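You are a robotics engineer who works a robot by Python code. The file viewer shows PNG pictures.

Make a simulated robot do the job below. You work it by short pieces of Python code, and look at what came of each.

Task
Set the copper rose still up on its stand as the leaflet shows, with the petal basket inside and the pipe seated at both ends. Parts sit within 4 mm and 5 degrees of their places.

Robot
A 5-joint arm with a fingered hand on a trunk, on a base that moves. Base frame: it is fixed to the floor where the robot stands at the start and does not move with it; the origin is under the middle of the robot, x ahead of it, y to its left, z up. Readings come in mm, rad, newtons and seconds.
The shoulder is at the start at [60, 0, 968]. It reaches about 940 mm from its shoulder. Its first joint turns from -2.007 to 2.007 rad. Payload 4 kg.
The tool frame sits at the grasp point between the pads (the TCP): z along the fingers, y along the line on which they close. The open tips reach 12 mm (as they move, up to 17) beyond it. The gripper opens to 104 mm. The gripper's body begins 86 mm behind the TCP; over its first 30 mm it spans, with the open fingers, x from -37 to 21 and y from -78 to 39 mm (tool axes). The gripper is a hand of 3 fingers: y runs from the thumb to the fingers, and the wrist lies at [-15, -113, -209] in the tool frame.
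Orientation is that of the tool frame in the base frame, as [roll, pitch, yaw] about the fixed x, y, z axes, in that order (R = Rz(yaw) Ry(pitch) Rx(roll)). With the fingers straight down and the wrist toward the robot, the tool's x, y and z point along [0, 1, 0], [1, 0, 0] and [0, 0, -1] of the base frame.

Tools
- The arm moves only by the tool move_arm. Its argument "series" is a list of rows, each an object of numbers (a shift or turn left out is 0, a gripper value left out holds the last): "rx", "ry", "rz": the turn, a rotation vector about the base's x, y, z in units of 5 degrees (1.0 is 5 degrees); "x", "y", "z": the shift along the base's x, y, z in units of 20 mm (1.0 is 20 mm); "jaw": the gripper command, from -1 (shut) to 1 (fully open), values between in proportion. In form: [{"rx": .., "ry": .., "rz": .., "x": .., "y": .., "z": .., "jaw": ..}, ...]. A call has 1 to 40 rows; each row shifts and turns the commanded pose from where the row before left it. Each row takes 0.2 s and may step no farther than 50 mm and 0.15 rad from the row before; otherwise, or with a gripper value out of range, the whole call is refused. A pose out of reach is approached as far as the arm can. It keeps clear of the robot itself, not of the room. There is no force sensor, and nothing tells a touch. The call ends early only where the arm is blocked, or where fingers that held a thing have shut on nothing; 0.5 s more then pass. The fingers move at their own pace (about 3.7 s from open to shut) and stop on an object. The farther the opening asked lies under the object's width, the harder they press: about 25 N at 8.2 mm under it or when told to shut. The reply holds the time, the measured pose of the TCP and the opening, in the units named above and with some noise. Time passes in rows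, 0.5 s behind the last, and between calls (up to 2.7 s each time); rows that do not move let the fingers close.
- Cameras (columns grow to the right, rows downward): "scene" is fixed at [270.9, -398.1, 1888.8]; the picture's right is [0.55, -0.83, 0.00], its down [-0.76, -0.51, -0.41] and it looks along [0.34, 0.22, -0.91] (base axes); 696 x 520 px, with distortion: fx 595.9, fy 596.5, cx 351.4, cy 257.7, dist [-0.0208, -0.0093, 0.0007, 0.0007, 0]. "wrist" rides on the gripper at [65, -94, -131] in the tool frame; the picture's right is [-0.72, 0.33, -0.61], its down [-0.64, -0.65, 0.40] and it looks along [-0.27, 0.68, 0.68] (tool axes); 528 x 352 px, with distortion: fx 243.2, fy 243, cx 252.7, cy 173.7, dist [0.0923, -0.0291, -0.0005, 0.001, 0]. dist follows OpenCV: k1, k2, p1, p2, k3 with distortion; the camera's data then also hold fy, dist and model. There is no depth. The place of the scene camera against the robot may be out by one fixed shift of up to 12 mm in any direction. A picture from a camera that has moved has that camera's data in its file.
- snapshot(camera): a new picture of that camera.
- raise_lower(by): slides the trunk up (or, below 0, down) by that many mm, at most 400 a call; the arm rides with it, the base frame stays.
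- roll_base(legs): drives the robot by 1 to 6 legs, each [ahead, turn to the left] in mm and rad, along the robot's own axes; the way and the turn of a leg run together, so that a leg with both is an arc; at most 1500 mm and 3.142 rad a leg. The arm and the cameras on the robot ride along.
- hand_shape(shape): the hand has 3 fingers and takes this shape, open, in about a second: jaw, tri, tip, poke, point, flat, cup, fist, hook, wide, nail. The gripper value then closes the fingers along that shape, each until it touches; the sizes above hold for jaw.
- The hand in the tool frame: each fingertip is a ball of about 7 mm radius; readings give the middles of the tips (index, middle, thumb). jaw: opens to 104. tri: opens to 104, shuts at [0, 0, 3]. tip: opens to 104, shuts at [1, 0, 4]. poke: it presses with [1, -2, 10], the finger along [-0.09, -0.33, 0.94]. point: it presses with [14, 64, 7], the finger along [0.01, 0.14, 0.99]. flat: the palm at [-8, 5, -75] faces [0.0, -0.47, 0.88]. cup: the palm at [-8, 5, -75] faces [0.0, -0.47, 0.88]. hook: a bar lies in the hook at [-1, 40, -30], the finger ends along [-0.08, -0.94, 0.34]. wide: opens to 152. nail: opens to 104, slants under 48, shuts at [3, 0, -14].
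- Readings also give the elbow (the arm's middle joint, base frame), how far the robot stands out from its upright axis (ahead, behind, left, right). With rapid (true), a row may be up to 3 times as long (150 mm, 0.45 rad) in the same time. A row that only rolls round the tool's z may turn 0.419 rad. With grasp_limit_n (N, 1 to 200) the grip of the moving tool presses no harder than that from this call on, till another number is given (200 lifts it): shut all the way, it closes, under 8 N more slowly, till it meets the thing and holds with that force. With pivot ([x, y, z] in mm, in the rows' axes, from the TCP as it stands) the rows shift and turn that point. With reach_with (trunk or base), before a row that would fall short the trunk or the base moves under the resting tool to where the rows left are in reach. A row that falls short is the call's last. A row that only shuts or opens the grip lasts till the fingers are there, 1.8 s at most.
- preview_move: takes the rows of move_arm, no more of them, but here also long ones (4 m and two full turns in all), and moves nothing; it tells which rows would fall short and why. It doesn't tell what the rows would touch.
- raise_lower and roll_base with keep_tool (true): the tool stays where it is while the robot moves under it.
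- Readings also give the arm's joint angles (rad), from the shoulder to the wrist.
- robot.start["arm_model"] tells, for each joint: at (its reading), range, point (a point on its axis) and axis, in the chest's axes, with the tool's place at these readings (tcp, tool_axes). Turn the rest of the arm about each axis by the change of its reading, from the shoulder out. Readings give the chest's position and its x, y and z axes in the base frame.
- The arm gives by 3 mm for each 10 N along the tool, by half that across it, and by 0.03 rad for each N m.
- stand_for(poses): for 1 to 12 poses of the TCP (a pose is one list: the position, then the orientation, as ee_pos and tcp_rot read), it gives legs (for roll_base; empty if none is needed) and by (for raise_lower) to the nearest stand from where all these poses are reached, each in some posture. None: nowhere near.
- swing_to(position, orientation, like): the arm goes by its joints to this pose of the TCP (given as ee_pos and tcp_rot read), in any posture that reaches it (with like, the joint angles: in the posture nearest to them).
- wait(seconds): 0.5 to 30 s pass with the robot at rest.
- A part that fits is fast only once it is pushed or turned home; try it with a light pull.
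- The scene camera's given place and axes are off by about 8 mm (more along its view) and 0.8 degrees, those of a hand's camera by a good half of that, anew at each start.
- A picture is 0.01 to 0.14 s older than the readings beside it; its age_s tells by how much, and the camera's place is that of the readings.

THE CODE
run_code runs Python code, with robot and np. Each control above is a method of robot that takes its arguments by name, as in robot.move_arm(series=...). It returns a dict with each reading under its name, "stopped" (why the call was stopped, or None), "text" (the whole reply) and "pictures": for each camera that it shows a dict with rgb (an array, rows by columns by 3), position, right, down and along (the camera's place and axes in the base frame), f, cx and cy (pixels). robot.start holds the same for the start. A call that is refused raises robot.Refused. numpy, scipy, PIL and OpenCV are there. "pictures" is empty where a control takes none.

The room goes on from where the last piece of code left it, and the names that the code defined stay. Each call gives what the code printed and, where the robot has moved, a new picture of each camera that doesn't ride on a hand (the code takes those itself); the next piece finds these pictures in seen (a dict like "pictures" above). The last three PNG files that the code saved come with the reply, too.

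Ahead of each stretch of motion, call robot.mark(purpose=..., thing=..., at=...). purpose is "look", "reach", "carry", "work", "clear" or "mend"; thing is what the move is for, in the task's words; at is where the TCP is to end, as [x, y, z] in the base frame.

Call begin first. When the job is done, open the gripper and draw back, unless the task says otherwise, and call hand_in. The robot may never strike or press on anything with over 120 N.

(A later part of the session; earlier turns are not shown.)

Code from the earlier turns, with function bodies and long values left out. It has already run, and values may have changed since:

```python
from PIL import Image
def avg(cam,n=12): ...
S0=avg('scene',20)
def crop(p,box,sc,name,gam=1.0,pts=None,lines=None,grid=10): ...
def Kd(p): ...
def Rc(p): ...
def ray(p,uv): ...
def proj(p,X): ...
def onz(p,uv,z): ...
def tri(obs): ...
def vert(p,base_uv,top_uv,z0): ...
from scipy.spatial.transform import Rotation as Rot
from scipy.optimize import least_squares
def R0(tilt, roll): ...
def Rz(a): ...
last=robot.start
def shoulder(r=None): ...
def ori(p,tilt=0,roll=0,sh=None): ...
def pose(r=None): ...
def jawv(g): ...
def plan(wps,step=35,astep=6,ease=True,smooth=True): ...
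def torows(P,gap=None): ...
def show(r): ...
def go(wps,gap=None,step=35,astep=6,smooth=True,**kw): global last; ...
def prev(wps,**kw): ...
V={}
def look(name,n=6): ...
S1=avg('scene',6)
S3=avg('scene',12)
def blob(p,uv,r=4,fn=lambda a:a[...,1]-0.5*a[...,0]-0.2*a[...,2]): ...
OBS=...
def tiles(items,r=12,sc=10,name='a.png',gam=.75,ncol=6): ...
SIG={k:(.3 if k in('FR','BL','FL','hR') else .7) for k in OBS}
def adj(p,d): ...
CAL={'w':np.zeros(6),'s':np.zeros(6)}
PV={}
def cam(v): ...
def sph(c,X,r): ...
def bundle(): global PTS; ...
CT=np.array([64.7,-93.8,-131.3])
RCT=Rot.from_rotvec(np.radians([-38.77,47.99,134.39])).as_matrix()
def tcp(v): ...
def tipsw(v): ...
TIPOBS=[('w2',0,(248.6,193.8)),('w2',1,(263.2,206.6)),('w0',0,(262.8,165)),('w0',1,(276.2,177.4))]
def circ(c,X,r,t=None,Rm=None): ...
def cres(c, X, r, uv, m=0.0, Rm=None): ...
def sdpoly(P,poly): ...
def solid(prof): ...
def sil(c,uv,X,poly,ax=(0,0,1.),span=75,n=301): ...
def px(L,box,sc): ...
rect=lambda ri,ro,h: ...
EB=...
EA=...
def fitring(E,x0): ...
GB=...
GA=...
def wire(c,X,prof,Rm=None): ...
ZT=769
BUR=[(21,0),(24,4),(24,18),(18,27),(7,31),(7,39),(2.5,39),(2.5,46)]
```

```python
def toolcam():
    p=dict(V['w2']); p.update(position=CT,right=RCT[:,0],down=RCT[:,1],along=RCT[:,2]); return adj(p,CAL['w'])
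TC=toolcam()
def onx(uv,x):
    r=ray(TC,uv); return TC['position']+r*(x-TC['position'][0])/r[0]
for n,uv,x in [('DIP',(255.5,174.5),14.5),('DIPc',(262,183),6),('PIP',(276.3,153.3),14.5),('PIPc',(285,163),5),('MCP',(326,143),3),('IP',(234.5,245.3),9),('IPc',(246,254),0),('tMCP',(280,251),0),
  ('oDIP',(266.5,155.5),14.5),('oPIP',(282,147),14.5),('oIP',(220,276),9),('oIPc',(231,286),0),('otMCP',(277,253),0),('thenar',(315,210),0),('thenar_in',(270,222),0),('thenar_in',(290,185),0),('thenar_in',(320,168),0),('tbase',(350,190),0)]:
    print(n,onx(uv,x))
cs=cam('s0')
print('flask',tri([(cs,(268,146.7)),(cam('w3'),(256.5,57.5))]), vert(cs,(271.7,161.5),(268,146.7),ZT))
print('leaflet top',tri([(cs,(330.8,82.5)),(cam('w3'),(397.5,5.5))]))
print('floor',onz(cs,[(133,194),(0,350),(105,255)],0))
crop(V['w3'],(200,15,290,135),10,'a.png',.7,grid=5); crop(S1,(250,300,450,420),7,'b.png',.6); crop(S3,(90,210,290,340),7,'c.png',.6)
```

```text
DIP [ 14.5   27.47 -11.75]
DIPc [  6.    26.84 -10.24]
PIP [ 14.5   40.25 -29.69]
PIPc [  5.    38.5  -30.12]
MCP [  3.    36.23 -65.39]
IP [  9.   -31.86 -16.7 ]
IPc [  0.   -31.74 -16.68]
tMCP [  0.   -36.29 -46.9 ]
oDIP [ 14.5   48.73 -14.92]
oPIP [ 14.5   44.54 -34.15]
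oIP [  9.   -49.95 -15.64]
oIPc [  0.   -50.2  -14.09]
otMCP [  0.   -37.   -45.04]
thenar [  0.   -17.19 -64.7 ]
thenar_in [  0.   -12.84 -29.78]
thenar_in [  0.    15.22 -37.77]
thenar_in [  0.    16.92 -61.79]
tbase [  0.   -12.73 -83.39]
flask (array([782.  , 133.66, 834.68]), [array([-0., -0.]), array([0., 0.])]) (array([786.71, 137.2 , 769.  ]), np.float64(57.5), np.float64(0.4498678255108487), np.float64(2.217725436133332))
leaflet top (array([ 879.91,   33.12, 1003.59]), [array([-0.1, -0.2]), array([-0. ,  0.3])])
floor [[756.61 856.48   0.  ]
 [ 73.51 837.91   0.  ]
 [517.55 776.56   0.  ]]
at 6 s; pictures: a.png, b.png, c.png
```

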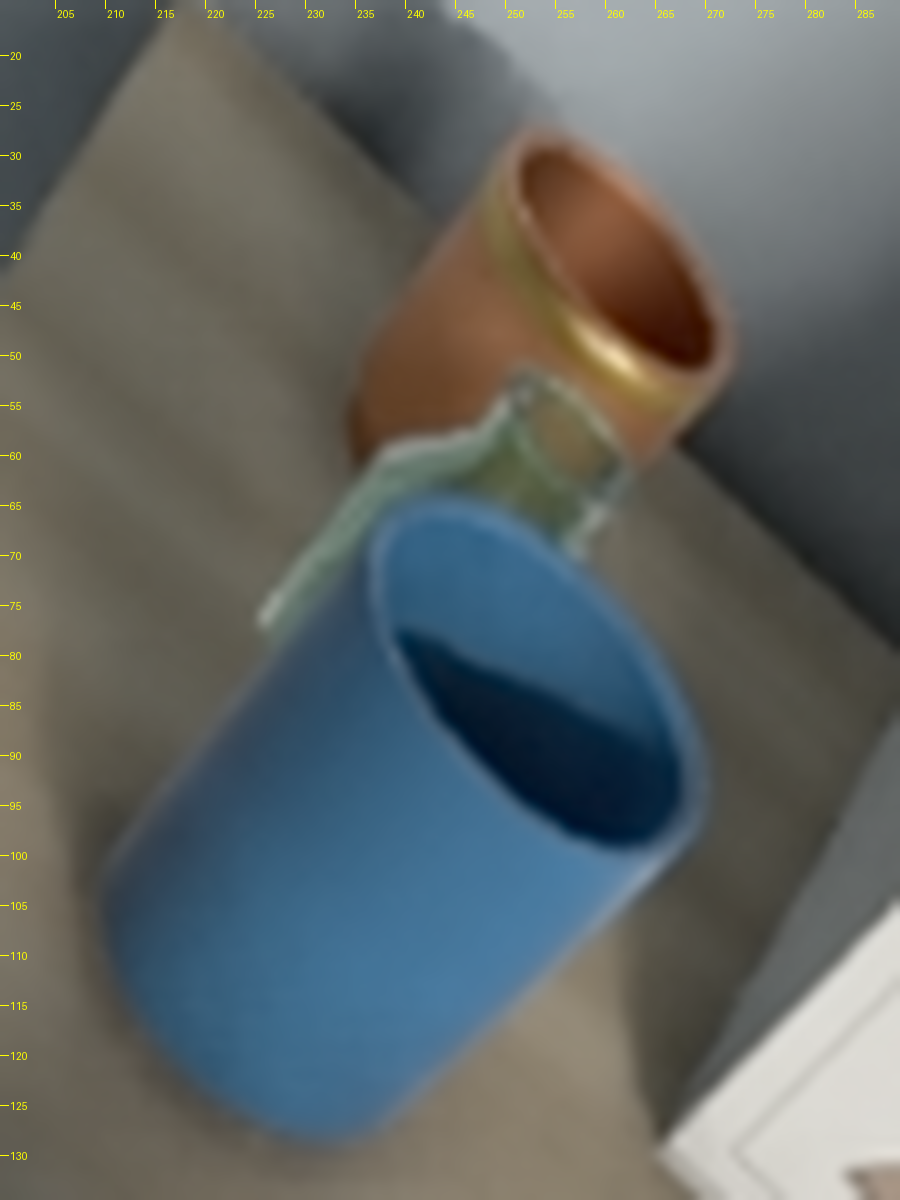

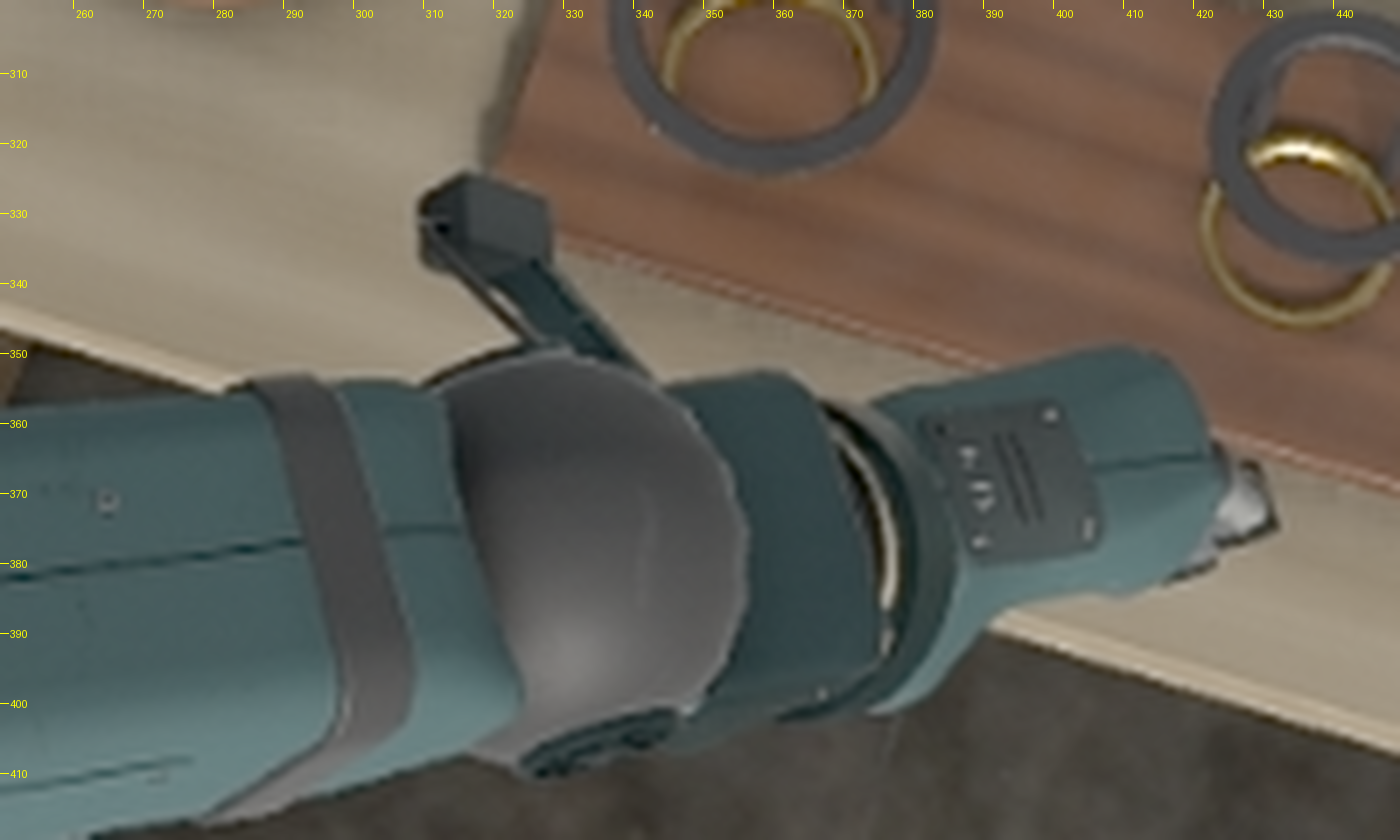

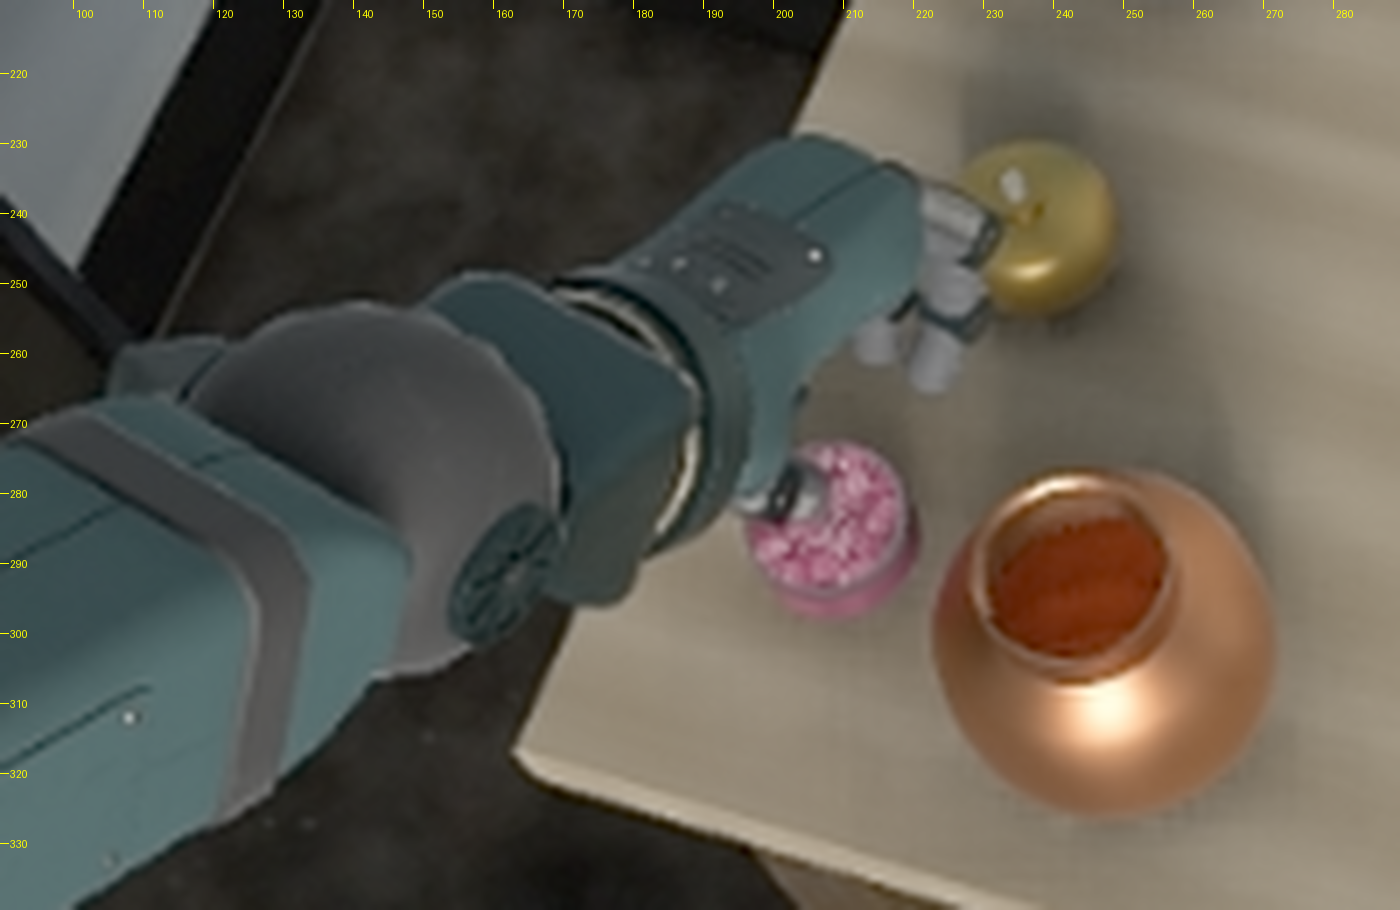

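```python
STIP=[('w3',0,(214.8,258.5)),('w3',1,(222.6,262.4))]
print([proj(cam('s3'),tipsw(v)[i])-uv for v,i,uv in STIP])
EXTRA=[]
def bundle(verbose=True):
    global PTS
    keys=list(OBS); wv=sorted({v for k in OBS for v in OBS[k] if v[0]=='w'})
    x0=np.r_[CAL['w'],CAL['s'],np.zeros(6*len(wv)),np.concatenate([tri([(cam(v),uv) for v,uv in OBS[k].items()])[0] for k in keys])]
    def res(x):
        CAL['w'],CAL['s']=x[:6],x[6:12]
        for i,v in enumerate(wv): PV[v]=x[12+6*i:18+6*i]
        P=x[12+6*len(wv):].reshape(-1,3); C={v:cam(v) for v in wv+['s0']}
        o=[x[:3]/3,x[3:6]/.35,x[6:9]/8,x[9:12]/.6]+[PV[v]/[.5,.5,.5,.1,.1,.1] for v in wv]
        for k,X in zip(keys,P):
            for v,uv in OBS[k].items(): o.append((proj(C[v],X)-uv)/SIG[k])
        D=dict(zip(keys,P))
        o.append(np.array([D['FR'][2]-D['FL'][2],D['BL'][2]-D['FL'][2]])/.2); o.append(np.array([D['tFR'][2]-D['tFL'][2],D['tBL'][2]-D['tFL'][2],D['lBL'][2]-D['lBR'][2]])/1)
        for v,i,uv in TIPOBS: o.append((proj(adj(V[v],CAL['w']),tipsw(v)[i])-uv)/.7)
        for v,i,uv in STIP: o.append((proj(C['s0'],tipsw(v)[i])-uv)/.6)
        return np.concatenate(o)
    s=least_squares(res,x0,loss='soft_l1'); res(s.x); PTS=dict(zip(keys,s.x[12+6*len(wv):].reshape(-1,3)))
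    sd=np.sqrt(np.diag(np.linalg.inv(s.jac.T@s.jac)))
    print('cost',s.cost,CAL,'sd',sd[:12]); print(PV)
    if verbose:
        for k in keys: print(k,PTS[k],[np.round(proj(cam(v),PTS[k])-uv,1).tolist() for v,uv in OBS[k].items()])
bundle(); print([proj(cam('s3'),tipsw(v)[i])-uv for v,i,uv in STIP])
crop(S3,(190,225,250,300),14,'a.png',.6,lines=[sph(cam('s3'),X,7) for X in tipsw('w3')])
c=adj(V['w0'],CAL['w']); crop(V['w0'],(180,130,330,330),6,'b.png',.5,lines=[sph(c,X,7) for X in tipsw('w0')])
```

```text
[array([-3.72, -0.93]), array([-3.71, -0.83])]
cost 8.470448620326348 {'w': array([  0.14,   0.75, -10.71,   0.11,  -0.01,  -0.34]), 's': array([ 1.49,  1.7 , -4.35, -0.16,  0.22,  0.66])} sd [0.9  0.93 1.41 0.24 0.23 0.17 6.2  5.26 3.99 0.27 0.32 0.17]
{'w0': array([-0.03, -0.04, -0.08,  0.02, -0.02,  0.01]), 'w1': array([ 0.1 ,  0.01,  0.03, -0.02,  0.02,  0.  ]), 'w2': array([-0.26,  0.06, -0.08, -0.01, -0.03,  0.01]), 'w3': array([ 0.1 , -0.23,  0.01,  0.05,  0.02, -0.03])}
FR [ 593.19 -414.3   791.06] [[-0.1, 0.0], [0.1, -0.1]]
BL [ 622.44 -142.93  791.08] [[0.0, -0.1], [-0.0, 0.1]]
FL [ 523.57 -171.41  791.08] [[0.1, 0.2], [-0.1, 0.0], [0.1, -0.1]]
lBR [ 769.43 -380.19  780.95] [[0.1, 0.1], [-0.3, 0.1], [0.4, -0.2]]
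lBL [742.16  42.85 781.05] [[0.1, -0.1], [-0.1, 0.1]]
tFL [372.65 107.62 776.55] [[0.3, -0.2], [-0.1, 0.1]]
tBL [903.9  260.42 776.58] [[0.1, -0.1], [-0.1, 0.1]]
tFR [ 615.5  -741.42  776.52] [[-0.0, -0.2], [0.3, 0.1]]
hR [ 816.97 -600.52  786.49] [[-0.0, -0.1], [0.0, 0.1]]
dome [ 638.67 -529.53  843.5 ] [[0.2, 0.2], [-0.0, 0.3], [-0.2, -0.2]]
coil [ 792.63 -487.18  903.09] [[0.0, 0.2], [-0.1, -0.1]]
wick [577.31  79.01 821.56] [[0.1, 0.2], [0.0, -0.1]]
knob [470.56  67.72 836.08] [[-0.0, 0.1], [0.0, -0.1]]
tub [690.15 112.74 855.6 ] [[0.2, 0.3], [-0.0, -0.2]]
col [845.26 156.2  834.13] [[0.0, 0.0], [-0.0, -0.0]]
cFL [ 513.59 -165.4   790.59] [[0.0, 0.2], [-0.1, -0.1], [0.1, -0.0]]
[array([-0.19, -0.43]), array([-0.2 , -0.31])]
at 6 s; pictures: a.png, b.png
```

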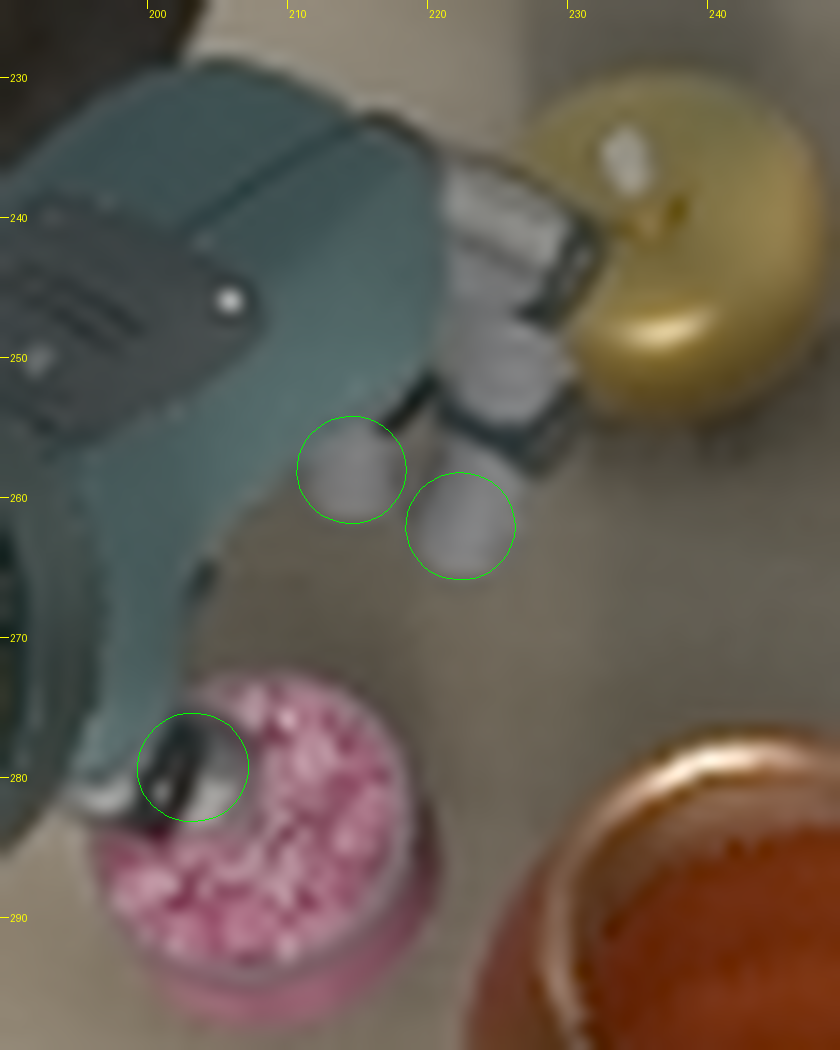

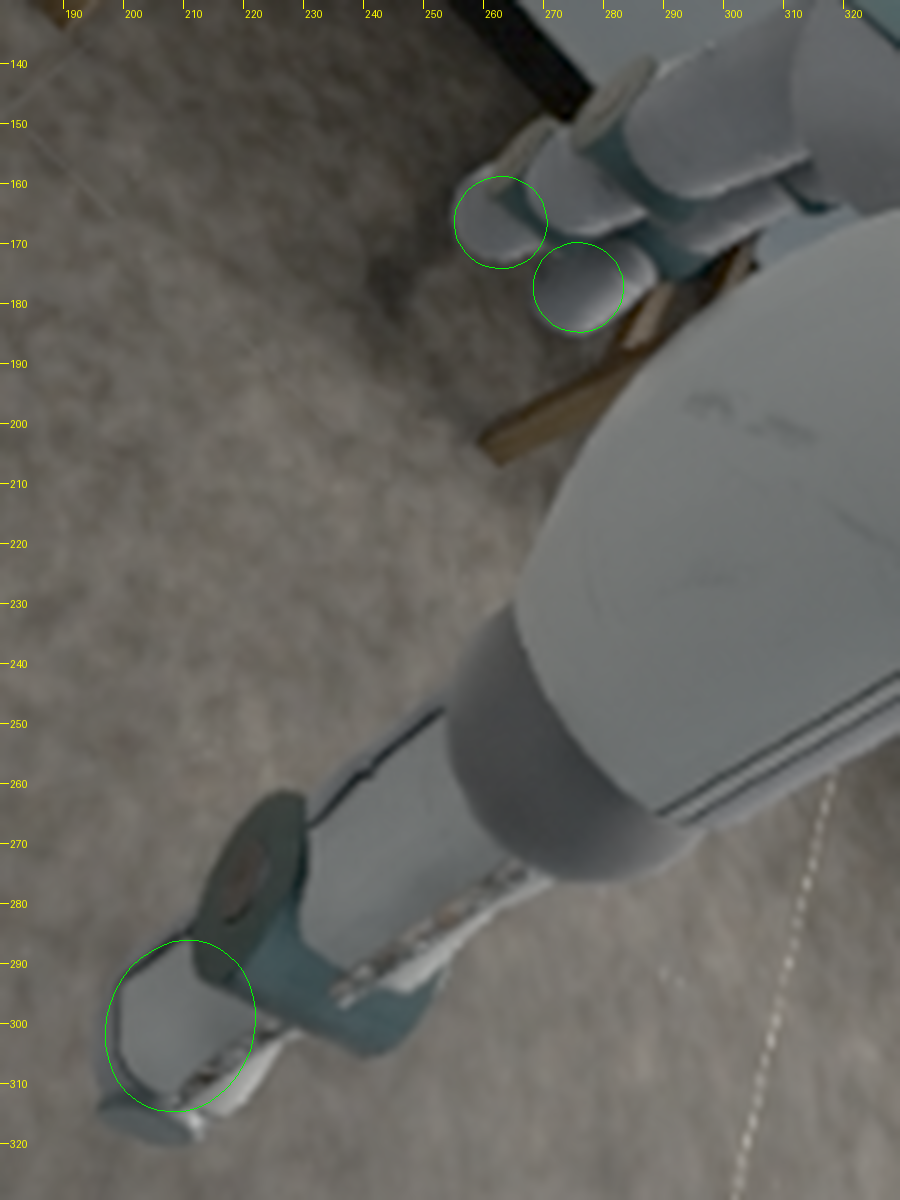

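```python
r=go([(575,79,850)],gap=24); look('w4'); V['s4']=avg('scene',10)
print(tcp('w4')[0])
c=cam('w4'); crop(V['w4'],(0,0,528,352),3,'a.png',.8,grid=20,pts=[proj(c,X) for X in PTS.values()],lines=[sph(c,X,7) for X in tipsw('w4')])
crop(V['s4'],(195,195,275,270),14,'b.png',.6,lines=[sph(cam('s4'),X,7) for X in tipsw('w4')],grid=5)
crop(V['w4'],(190,160,300,280),10,'c.png',.6,grid=5)
```

```text
stop: None t 7.9 pos [574.6  78.5 848.9] err [-0.4 -0.5 -1.1] rot err deg [0.05 0.1  0.11] gap 23.7 tips [[5.8, 19.0, 3.7], [-11.2, 19.4, 3.8], [0.4, -19.3, 3.4]] q [-0.124, 0.279, 0.0, 2.08, 0.0, 0.136, 0.0] chest [0.4, 0.3, 967.1] base [-0.7, -0.4, 0.002]
[572.38  80.43 850.44]
at 8 s; pictures: scene, a.png, b.png, c.png
```

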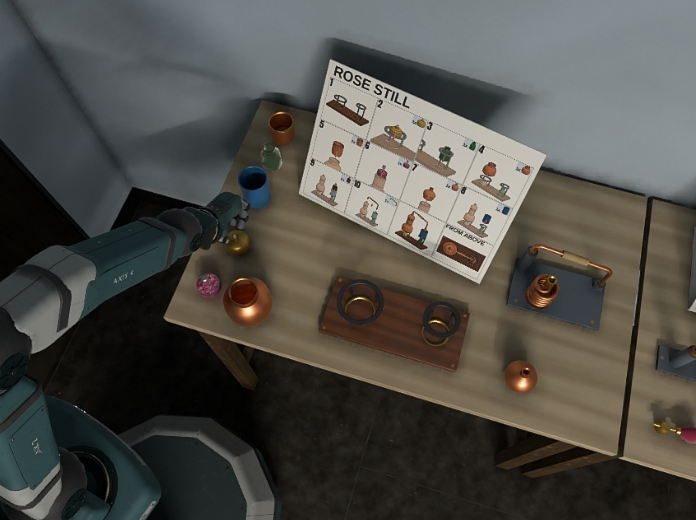

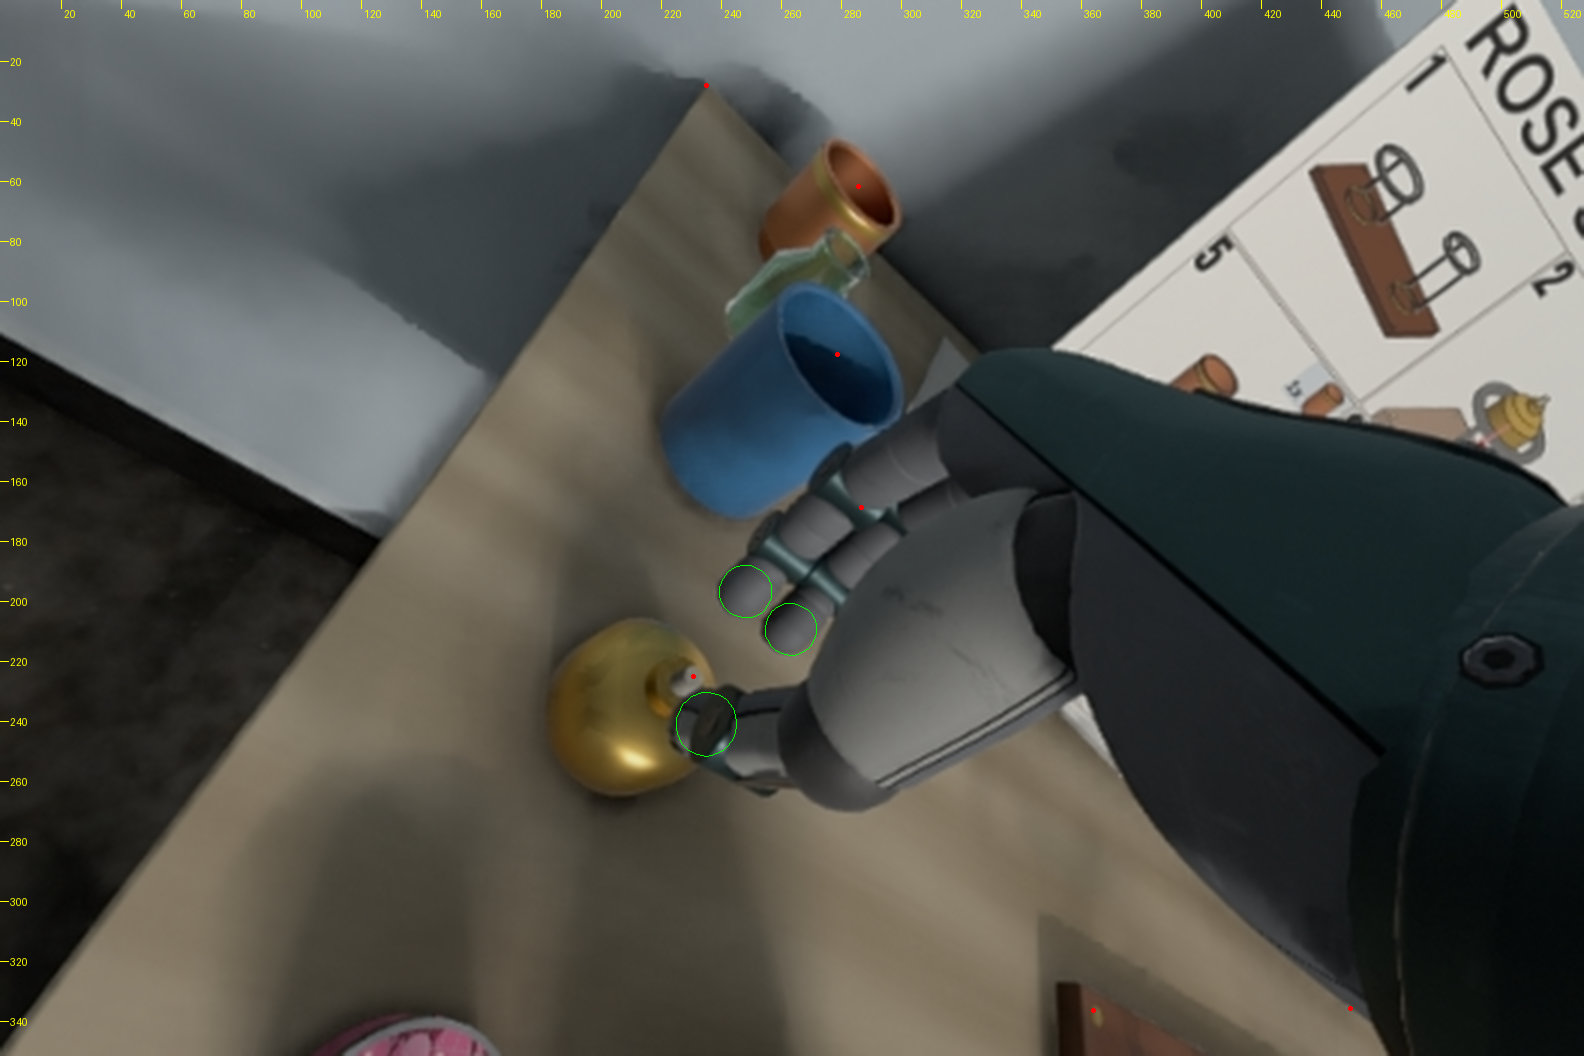

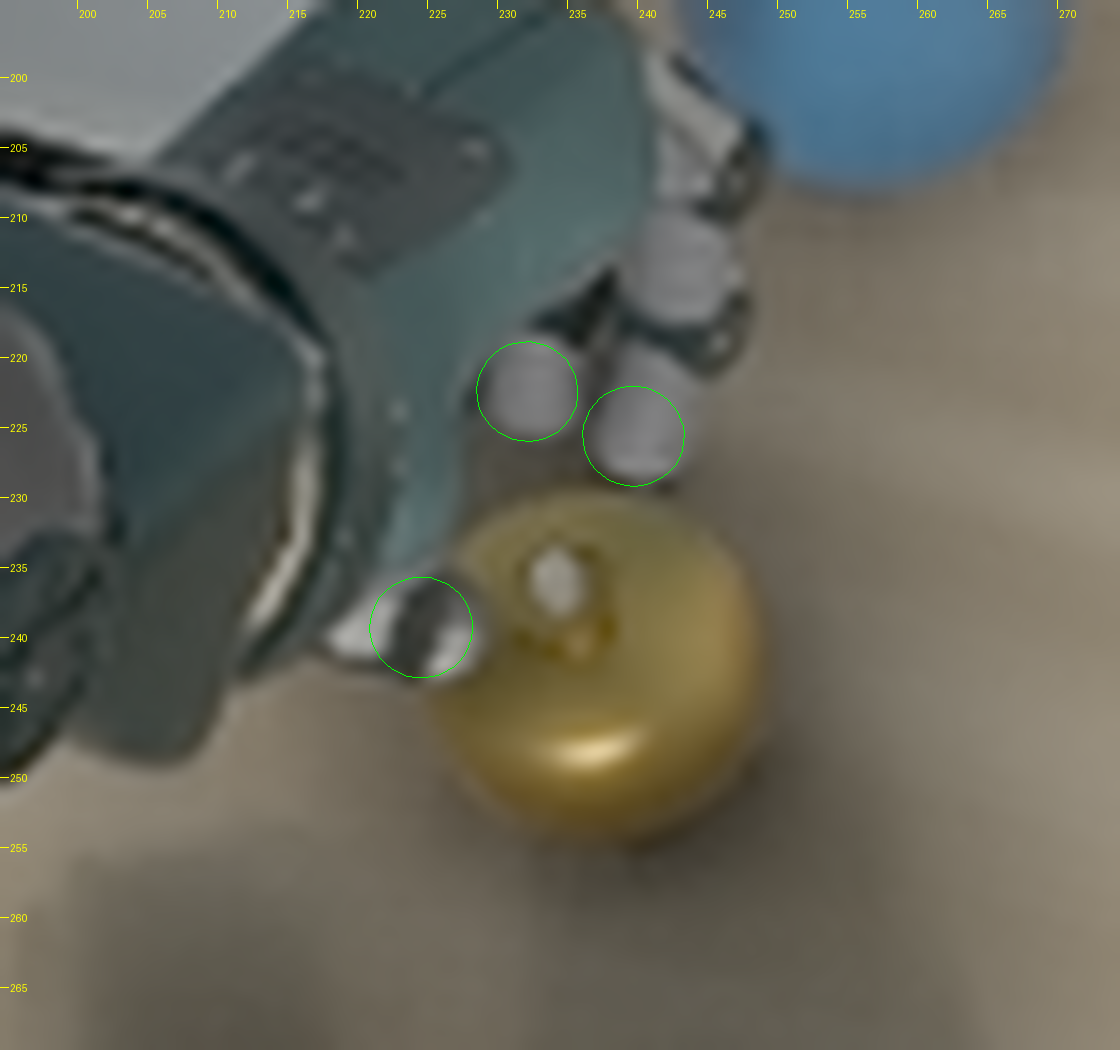

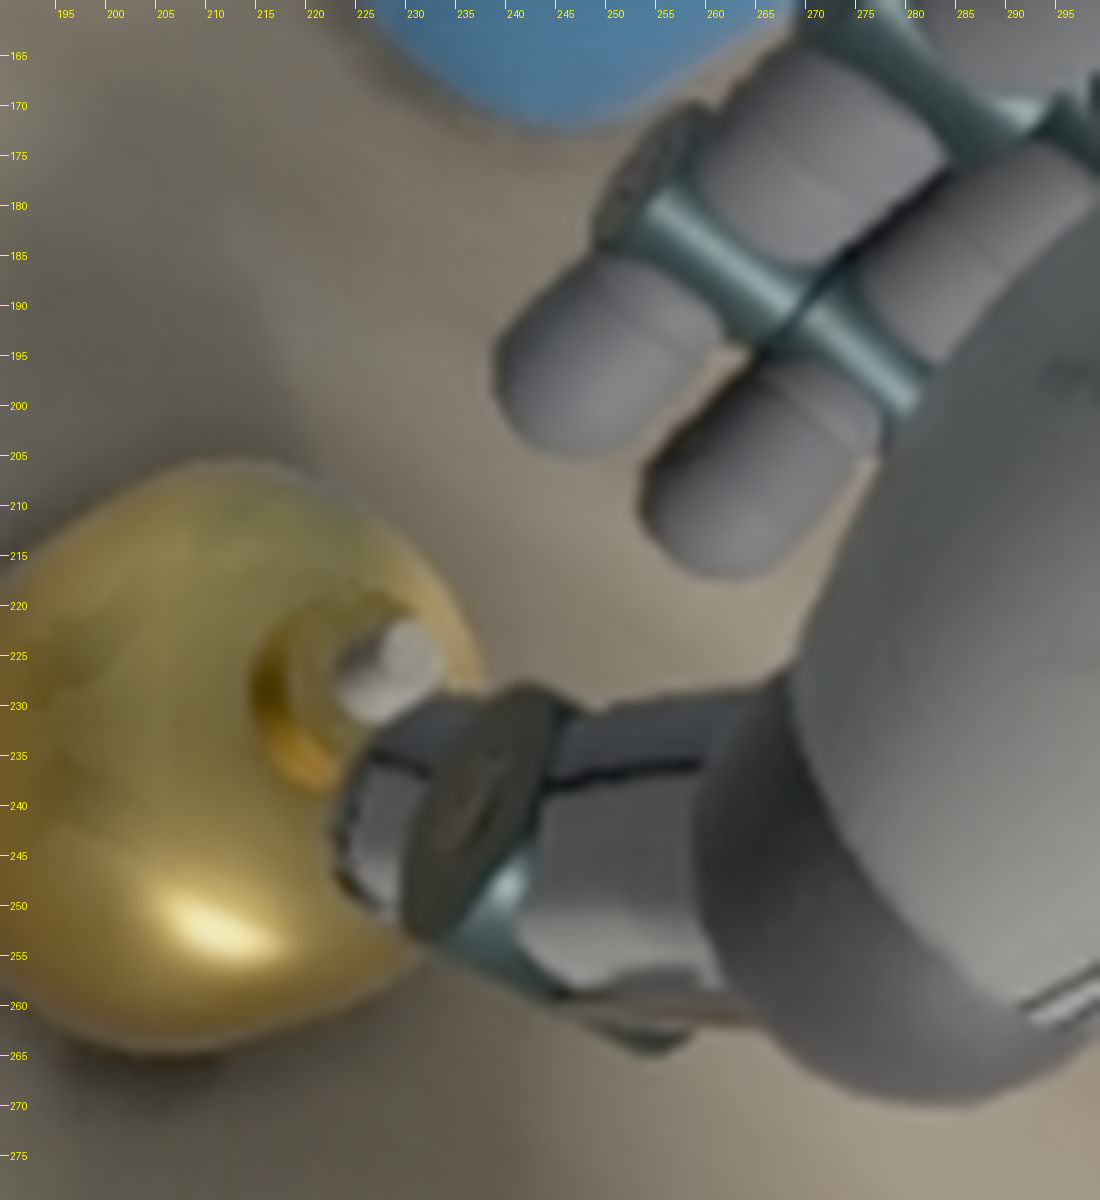

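```python
def tool0(v):
    p=V[v]; p1,R1=tcp(p); p2,R2=pose(p['read']); L=[(p1,R1),(p2,R2)]
    if np.linalg.norm(p['cmd']['p']-p2)<3.5 and np.linalg.norm(Rot.from_matrix(R2@p['cmd']['R'].T).as_rotvec())<.012: L.append((p['cmd']['p']-[0,0,.6],p['cmd']['R']))
    return np.mean([a for a,b in L],0),Rot.from_matrix([b for a,b in L]).mean().as_matrix()
T0={}
def tool(v):
    if v not in T0: T0[v]=tool0(v)
    p,R=T0[v]; d=PV.get(v,np.zeros(6)); return p+d[:3],Rot.from_rotvec(np.radians(d[3:])).as_matrix()@R
def camat(p,R):
    q={k:V['w1'][k] for k in('f','fy','cx','cy','dist')}; M=R@RCT; q.update(position=p+R@CT,right=M[:,0],down=M[:,1],along=M[:,2]); return adj(q,CAL['w'])
def cam(v): return adj(S0,CAL['s']) if v[0]=='s' else camat(*tool(v))
def tipsw(v):
    p,R=tool(v); return p+np.array(V[v]['read']['fingertips'])@R.T
PV.clear()
def bundle(verbose=True):
    global PTS
    keys=list(OBS); wv=sorted({v for k in OBS for v in OBS[k] if v[0]=='w'})
    x0=np.r_[CAL['w'],CAL['s'],np.concatenate([PV.get(v,np.zeros(6)) for v in wv]),np.concatenate([tri([(cam(v),uv) for v,uv in OBS[k].items()])[0] for k in keys])]
    def res(x):
        CAL['w'],CAL['s']=x[:6],x[6:12]
        for i,v in enumerate(wv): PV[v]=x[12+6*i:18+6*i]
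        P=x[12+6*len(wv):].reshape(-1,3); C={v:cam(v) for v in wv+['s0']}
        o=[x[:3]/[3,3,7],x[3:6]/.35,x[6:9]/[8,8,14],x[9:12]/.6]+[PV[v]/[.7,.7,.7,.1,.1,.1] for v in wv]
        for k,X in zip(keys,P):
            for v,uv in OBS[k].items(): o.append((proj(C[v],X)-uv)/SIG[k])
        D=dict(zip(keys,P))
        o.append(np.array([D['FR'][2]-D['FL'][2],D['BL'][2]-D['FL'][2]])/.2); o.append(np.array([D['tFR'][2]-D['tFL'][2],D['tBL'][2]-D['tFL'][2],D['lBL'][2]-D['lBR'][2]])/1)
        for v,i,uv in TIPOBS: o.append((proj(C[v],tipsw(v)[i])-uv)/.6)
        for v,i,uv in STIP: o.append((proj(C['s0'],tipsw(v)[i])-uv)/.5)
        return np.concatenate(o)
    s=least_squares(res,x0,loss='soft_l1'); res(s.x); PTS=dict(zip(keys,s.x[12+6*len(wv):].reshape(-1,3)))
    sd=np.sqrt(np.diag(np.linalg.inv(s.jac.T@s.jac)))
    print('cost',s.cost,CAL,'sd',sd[:12])
    for v in wv: print(v,PV[v],'cam',tcp(v)[0]-tool(v)[0],'ee',pose(V[v]['read'])[0]-tool(v)[0],'cmd',V[v]['cmd']['p']-tool(v)[0])
    if verbose:
        for k in keys: print(k,PTS[k],[np.round(proj(cam(v),PTS[k])-uv,1).tolist() for v,uv in OBS[k].items()])
OBS['BL']['w4']=tuple(blob(V['w4'],(365.3,338.3))); OBS['wick']['w4']=(230.6,225.2); SIG['wick']=.4; OBS['col']['w4']=(286.3,61.5); OBS['tBL']['w4']=(236,27.7)
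TIPOBS+=[('w4',0,(247.5,196.6)),('w4',1,(262.1,208.8))]; STIP+=[('w4',0,(232.4,222.4)),('w4',1,(240,225.6))]
bundle()
RB=fitring(EB,[630,-356,880,26,34,6]); RA=fitring(EA,[588,-211,850,36,44,6])
EBU={'w4':px([(235,458),(130,485),(30,555),(340,492),(430,570),(478,650),(400,975),(280,1030),(160,1052),(40,1015)],(190,160),10).tolist()+[(182.3,236),(185,223)],
 'w3':px([(480,190),(350,235),(230,360),(188,520),(260,720),(400,815),(520,835),(700,770),(815,630),(838,500),(790,350),(640,222)],(175,135),16)}
def bprof(x): return [(x[0],0),(25,x[1]),(25,x[2]),(x[3],x[4]),(8,33)]
Xb=PTS['wick']-[0,0,PTS['wick'][2]-PTS['tFL'][2]]
BUR=[(22,0),(25,6),(25,22),(19,29),(8,33),(8,39),(3,39),(3,45)]
print(Xb,[sil(cam(v),EBU[v],Xb,solid(BUR)) for v in EBU])
crop(V['w4'],(175,195,250,275),14,'c.png',.6,grid=5,lines=wire(cam('w4'),Xb,BUR))
```

```text
cost 10.051679041467022 {'w': array([ 0.28,  1.03, -9.45,  0.15,  0.02, -0.28]), 's': array([ 0.25, -0.07, -1.08, -0.26,  0.29,  0.73])} sd [0.81 0.85 1.13 0.23 0.22 0.15 6.01 5.02 3.58 0.26 0.3  0.16]
w0 [ 0.    0.21 -0.03  0.01  0.01  0.02] cam [-0.76 -0.94 -0.08] ee [0.38 0.15 0.38] cmd [0.38 0.15 0.38]
w1 [-0.12 -0.31  0.14 -0.01  0.01 -0.04] cam [ 0.03 -0.42  0.06] ee [ 0.02  0.13 -0.79] cmd [0.32 1.23 0.91]
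w2 [ 0.43  0.1   0.16 -0.01 -0.03 -0.01] cam [ 0.15 -0.41  0.69] ee [ 0.04 -0.89 -0.59] cmd [-1.46  1.01  0.01]
w3 [-0.02 -0.06 -0.41  0.03  0.01 -0.01] cam [-0.44  0.6  -0.5 ] ee [ 0.15  0.38 -0.04] cmd [ 0.35 -0.82  2.36]
w4 [-0.23  0.04  0.08 -0.01 -0.    0.06] cam [-1.38  1.08  0.78] ee [ 0.84 -0.86 -0.77] cmd [ 1.24 -0.36  0.33]
FR [ 592.84 -413.74  791.65] [[-0.1, 0.0], [0.1, -0.1]]
BL [ 621.94 -143.32  791.67] [[-0.1, 0.1], [0.0, 0.1], [0.0, -0.1]]
FL [ 523.68 -171.44  791.67] [[0.1, 0.2], [-0.0, -0.1], [-0.0, 0.0]]
lBR [ 768.47 -380.    781.5 ] [[0.0, 0.1], [-0.3, 0.1], [0.5, -0.2]]
lBL [741.89  41.53 781.65] [[0.1, -0.1], [-0.2, 0.1]]
tFL [373.86 106.35 778.52] [[0.3, -0.4], [-0.1, 0.1]]
tBL [902.3  257.1  778.57] [[0.0, -0.1], [0.3, 0.1], [-0.4, -0.0]]
tFR [ 614.43 -739.6   778.49] [[-0.1, -0.3], [0.4, 0.1]]
hR [ 815.9  -599.74  786.93] [[-0.0, -0.1], [0.1, 0.1]]
dome [ 638.3  -528.85  843.94] [[0.4, 0.2], [0.2, 0.2], [-0.4, 0.0]]
coil [ 791.72 -486.63  903.05] [[0.1, 0.2], [-0.1, -0.2]]
wick [577.99  77.98 821.74] [[0.2, 0.1], [-0.1, -0.4], [0.0, 0.1]]
knob [471.06  66.68 836.83] [[-0.0, 0.2], [0.0, -0.1]]
tub [690.04 111.22 856.03] [[0.2, 0.3], [-0.0, -0.2]]
col [844.34 154.09 834.96] [[-0.0, -0.0], [0.1, 0.1], [-0.1, -0.1]]
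cFL [ 513.75 -165.41  791.24] [[-0.0, 0.2], [-0.1, -0.2], [0.1, 0.0]]
[ 629.79 -355.75  879.23   25.31   33.34    6.35] rms 0.3743363019878821
[ 588.71 -211.25  848.95   35.85   43.92    7.02] rms 0.33924280156464337
[577.99  77.98 778.52] [array([-0.63, -0.29, -0.6 , -1.35, -1.39, -1.  , -0.83, -0.37, -0.04,  0.87,  0.13,  0.25]), array([-1.07, -0.61, -0.47,  0.36,  1.11,  0.92,  0.54,  0.24, -1.46, -0.8 , -0.29, -0.4 ])]
at 8 s; pictures: c.png
```

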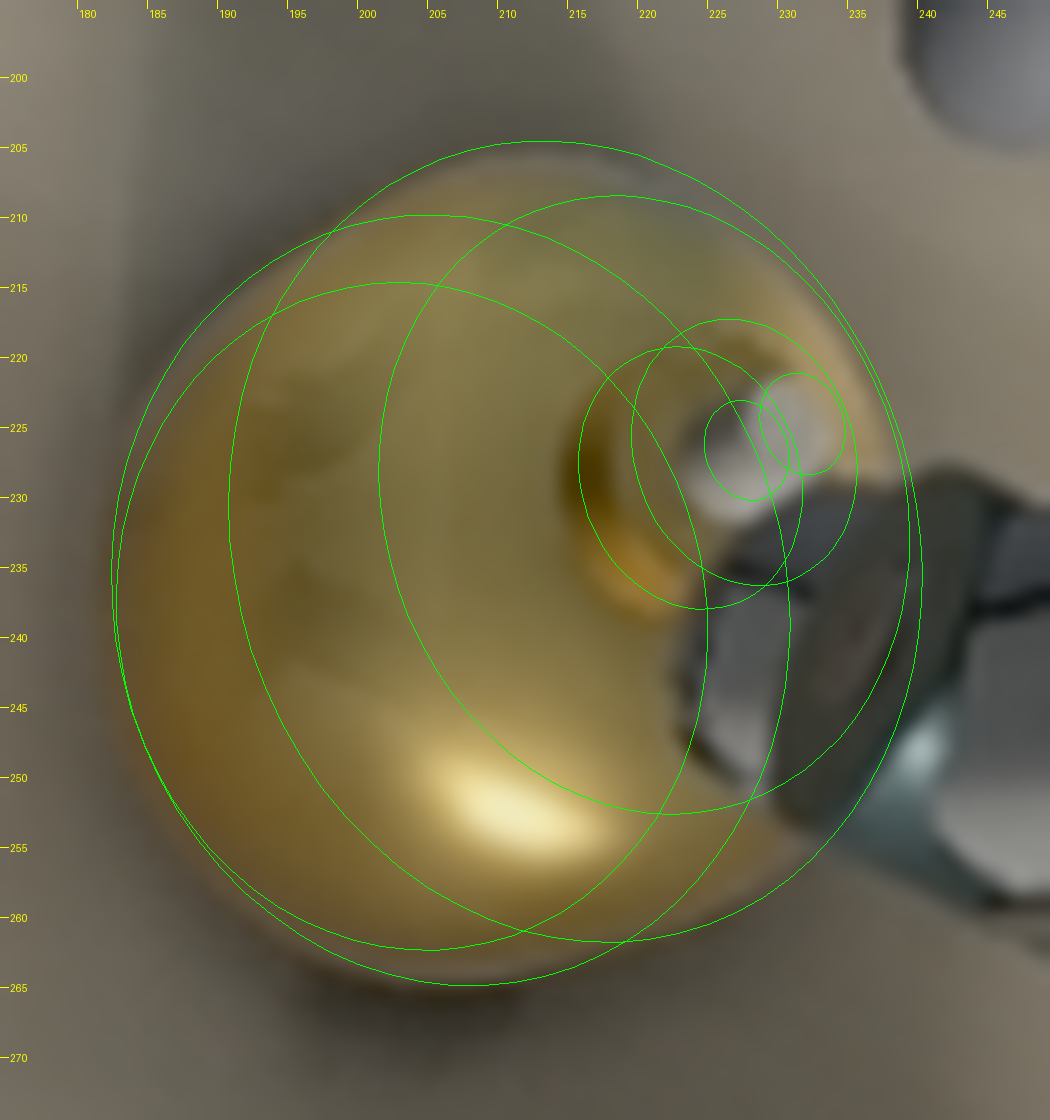

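```python
ZT=777.; ZB=791.
def grip(gap,n=1,**kw):
    global last
    last=robot.move_arm(series=[{'jaw':jawv(gap)}]*n,**kw); show(last); return last
go([(577,79.8,826),(577,79.8,818.6)],step=14)
grip(0,grasp_limit_n=10); look('w5')
robot.mark(purpose='carry',thing='burner',at=[589,-211,833])
go([(577,79.8,825)],step=6); look('w6')
a=crop(V['w5'],(185,160,305,290),6,None,.6); b=crop(V['w6'],(185,160,305,290),6,None,.6)
def side(ims,name):
    o=Image.new('RGB',(sum(i.width for i in ims),max(i.height for i in ims))); x=0
    for i in ims: o.paste(i,(x,0)); x+=i.width
    o.save(name)
side([a,b],'a.png')
```

```text
stop: None t 9.1 pos [576.2  79.5 819.9] err [-0.8 -0.3  1.3] rot err deg [-0.05 -0.04  0.05] gap 24.3 tips [[5.8, 19.0, 3.7], [-11.2, 19.4, 3.8], [0.4, -19.3, 3.4]] q [-0.124, 0.347, 0.0, 2.091, 0.0, 0.056, -0.002] chest [0.3, 0.4, 967.2] base [-0.7, -0.4, 0.002]
stop: None t 11.2 pos [575.7  79.1 819.7] err [-1.3 -0.7  1.1] rot err deg [-0.05 -0.04  0.05] gap 10.2 tips [[5.7, 9.5, 3.3], [-11.5, 5.0, 1.9], [1.4, -14.6, 2.5]] q [-0.124, 0.346, 0.0, 2.093, 0.0, 0.059, -0.003] chest [0.1, 0.3, 967.1] base [-0.7, -0.4, 0.002]
stop: None t 12.1 pos [575.7  78.9 824.9] err [-1.3 -0.9 -0.1] rot err deg [-0.07  0.08 -0.  ] gap 7.1 tips [[5.3, 7.1, 3.0], [-11.5, 3.7, 3.2], [1.4, -9.6, 2.9]] q [-0.124, 0.335, 0.0, 2.087, 0.0, 0.072, -0.002] chest [0.3, 0.3, 967.1] base [-0.7, -0.4, 0.002]
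at 12 s; pictures: scene, a.png
```

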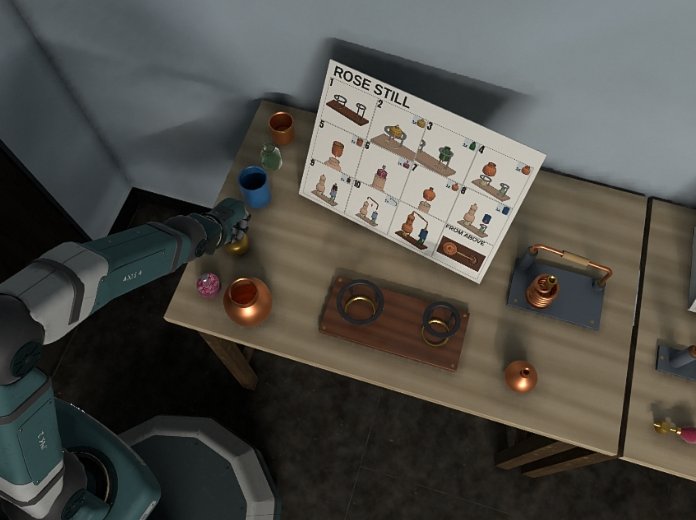

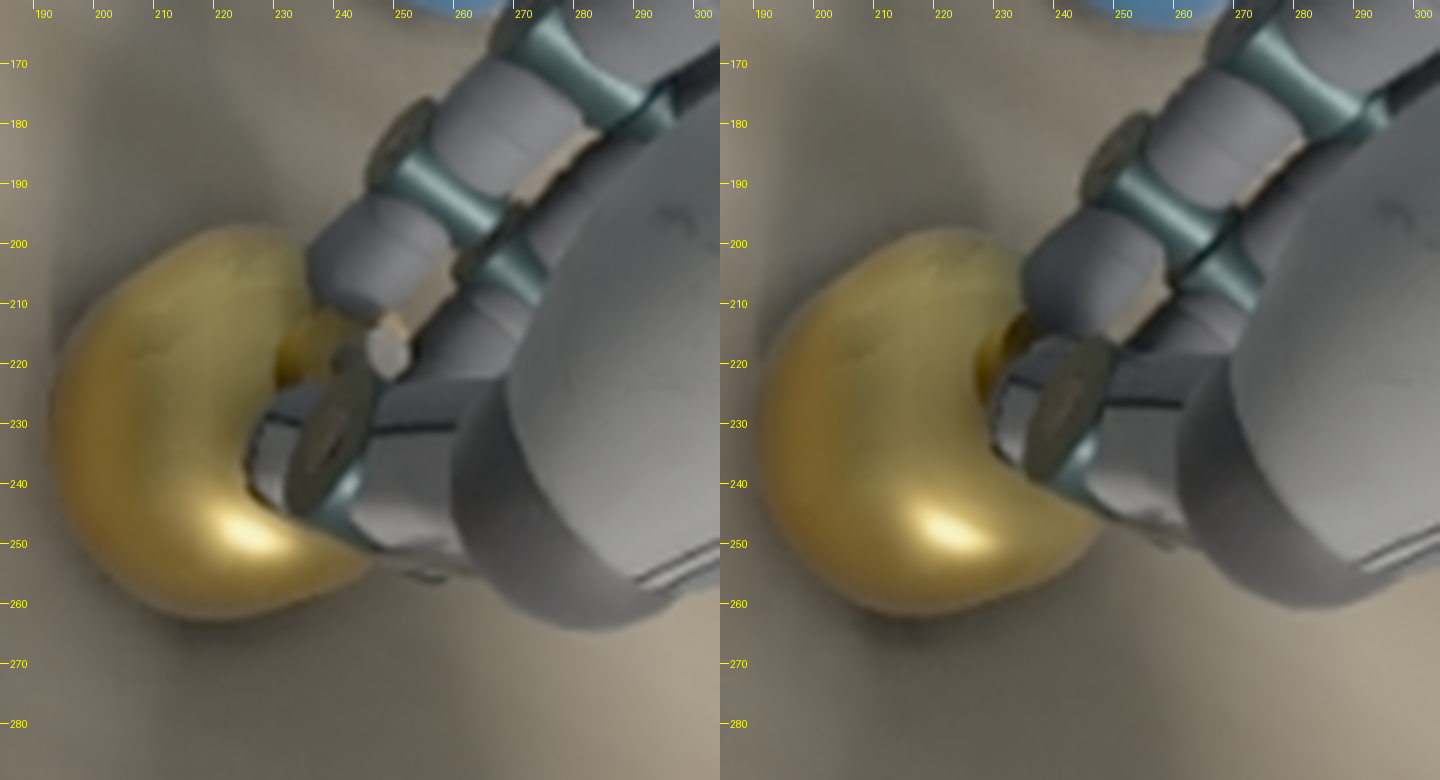

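```python
TC=camat(np.zeros(3),np.eye(3))
for z in (-4,-3,-2,-1,0,1): print(z,onz(TC,(249.3,218.3),z))
print(tool('w5')[0],tool('w6')[0])
EBU['w5']=px([(240,225),(180,248),(110,295),(65,350),(50,420),(68,510),(130,590),(215,620),(300,603),(365,575),(300,245)],(185,160),6)
EBU['w6']=px(np.array([(950,228),(890,250),(820,297),(772,350),(756,425),(775,510),(835,586),(920,616),(1000,600),(1070,562),(1010,245)])-[720,0],(185,160),6)
s=least_squares(lambda x:np.r_[np.concatenate([sil(cam(v),EBU[v],(578,78,ZT),solid([(x[0],0),(x[1],6),(x[1],x[2]),(19,x[3]),(8,32.5)])) for v in('w3','w4')]),(x-[22,25,22,29])*.05],[22,25,22,29],diff_step=1e-3); print(s.x,s.fun)
x=s.x; BUR=[(x[0],0),(x[1],6),(x[1],x[2]),(19,x[3]),(8,32.5),(8,38),(3,38),(3,44.8)]
for v in('w5','w6'):
    s=least_squares(lambda x:sil(cam(v),EBU[v],(x[0],x[1],ZT),solid(BUR)),[578,78.],diff_step=1e-4); p,R=tool(v); print(v,s.x,s.fun,(np.r_[s.x,ZT]-p)@R); Xb=np.r_[s.x,ZT]
    if v=='w5': crop(V[v],(185,160,305,290),10,'a.png',.6,lines=wire(cam(v),Xb,BUR)+[sph(cam(v),X,7) for X in tipsw(v)])
```

```text
-4 [ 0.67 -2.03 -4.  ]
-3 [ 0.17 -1.29 -3.  ]
-2 [-0.32 -0.55 -2.  ]
-1 [-0.81  0.19 -1.  ]
0 [-1.3   0.93  0.  ]
1 [-1.8   1.67  1.  ]
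[575.99  79.2  819.37] [576.08  79.68 825.17]
[22.06 24.72 21.33 29.82] [ 0.13 -0.23 -0.36 -0.27  0.19  0.11  0.22  0.55 -0.49  0.51  0.19  0.11  0.28  0.03 -0.41 -0.05 -0.45 -0.22 -0.15 -0.06 -0.04  0.58 -0.25  0.1   0.   -0.01
 -0.03  0.04]
w5 [574.83  79.08] [ 0.23 -0.3  -0.37  0.23  0.12 -0.34  0.01 -0.38 -0.32 -0.3  -0.96] [ 0.08 -1.16 42.37]
w6 [576.81  79.86] [ 0.35 -0.52 -0.65  0.29  0.26 -0.21  0.14 -0.12  0.   -0.57 -0.08] [ 0.12  0.77 48.17]
at 12 s; pictures: a.png
```

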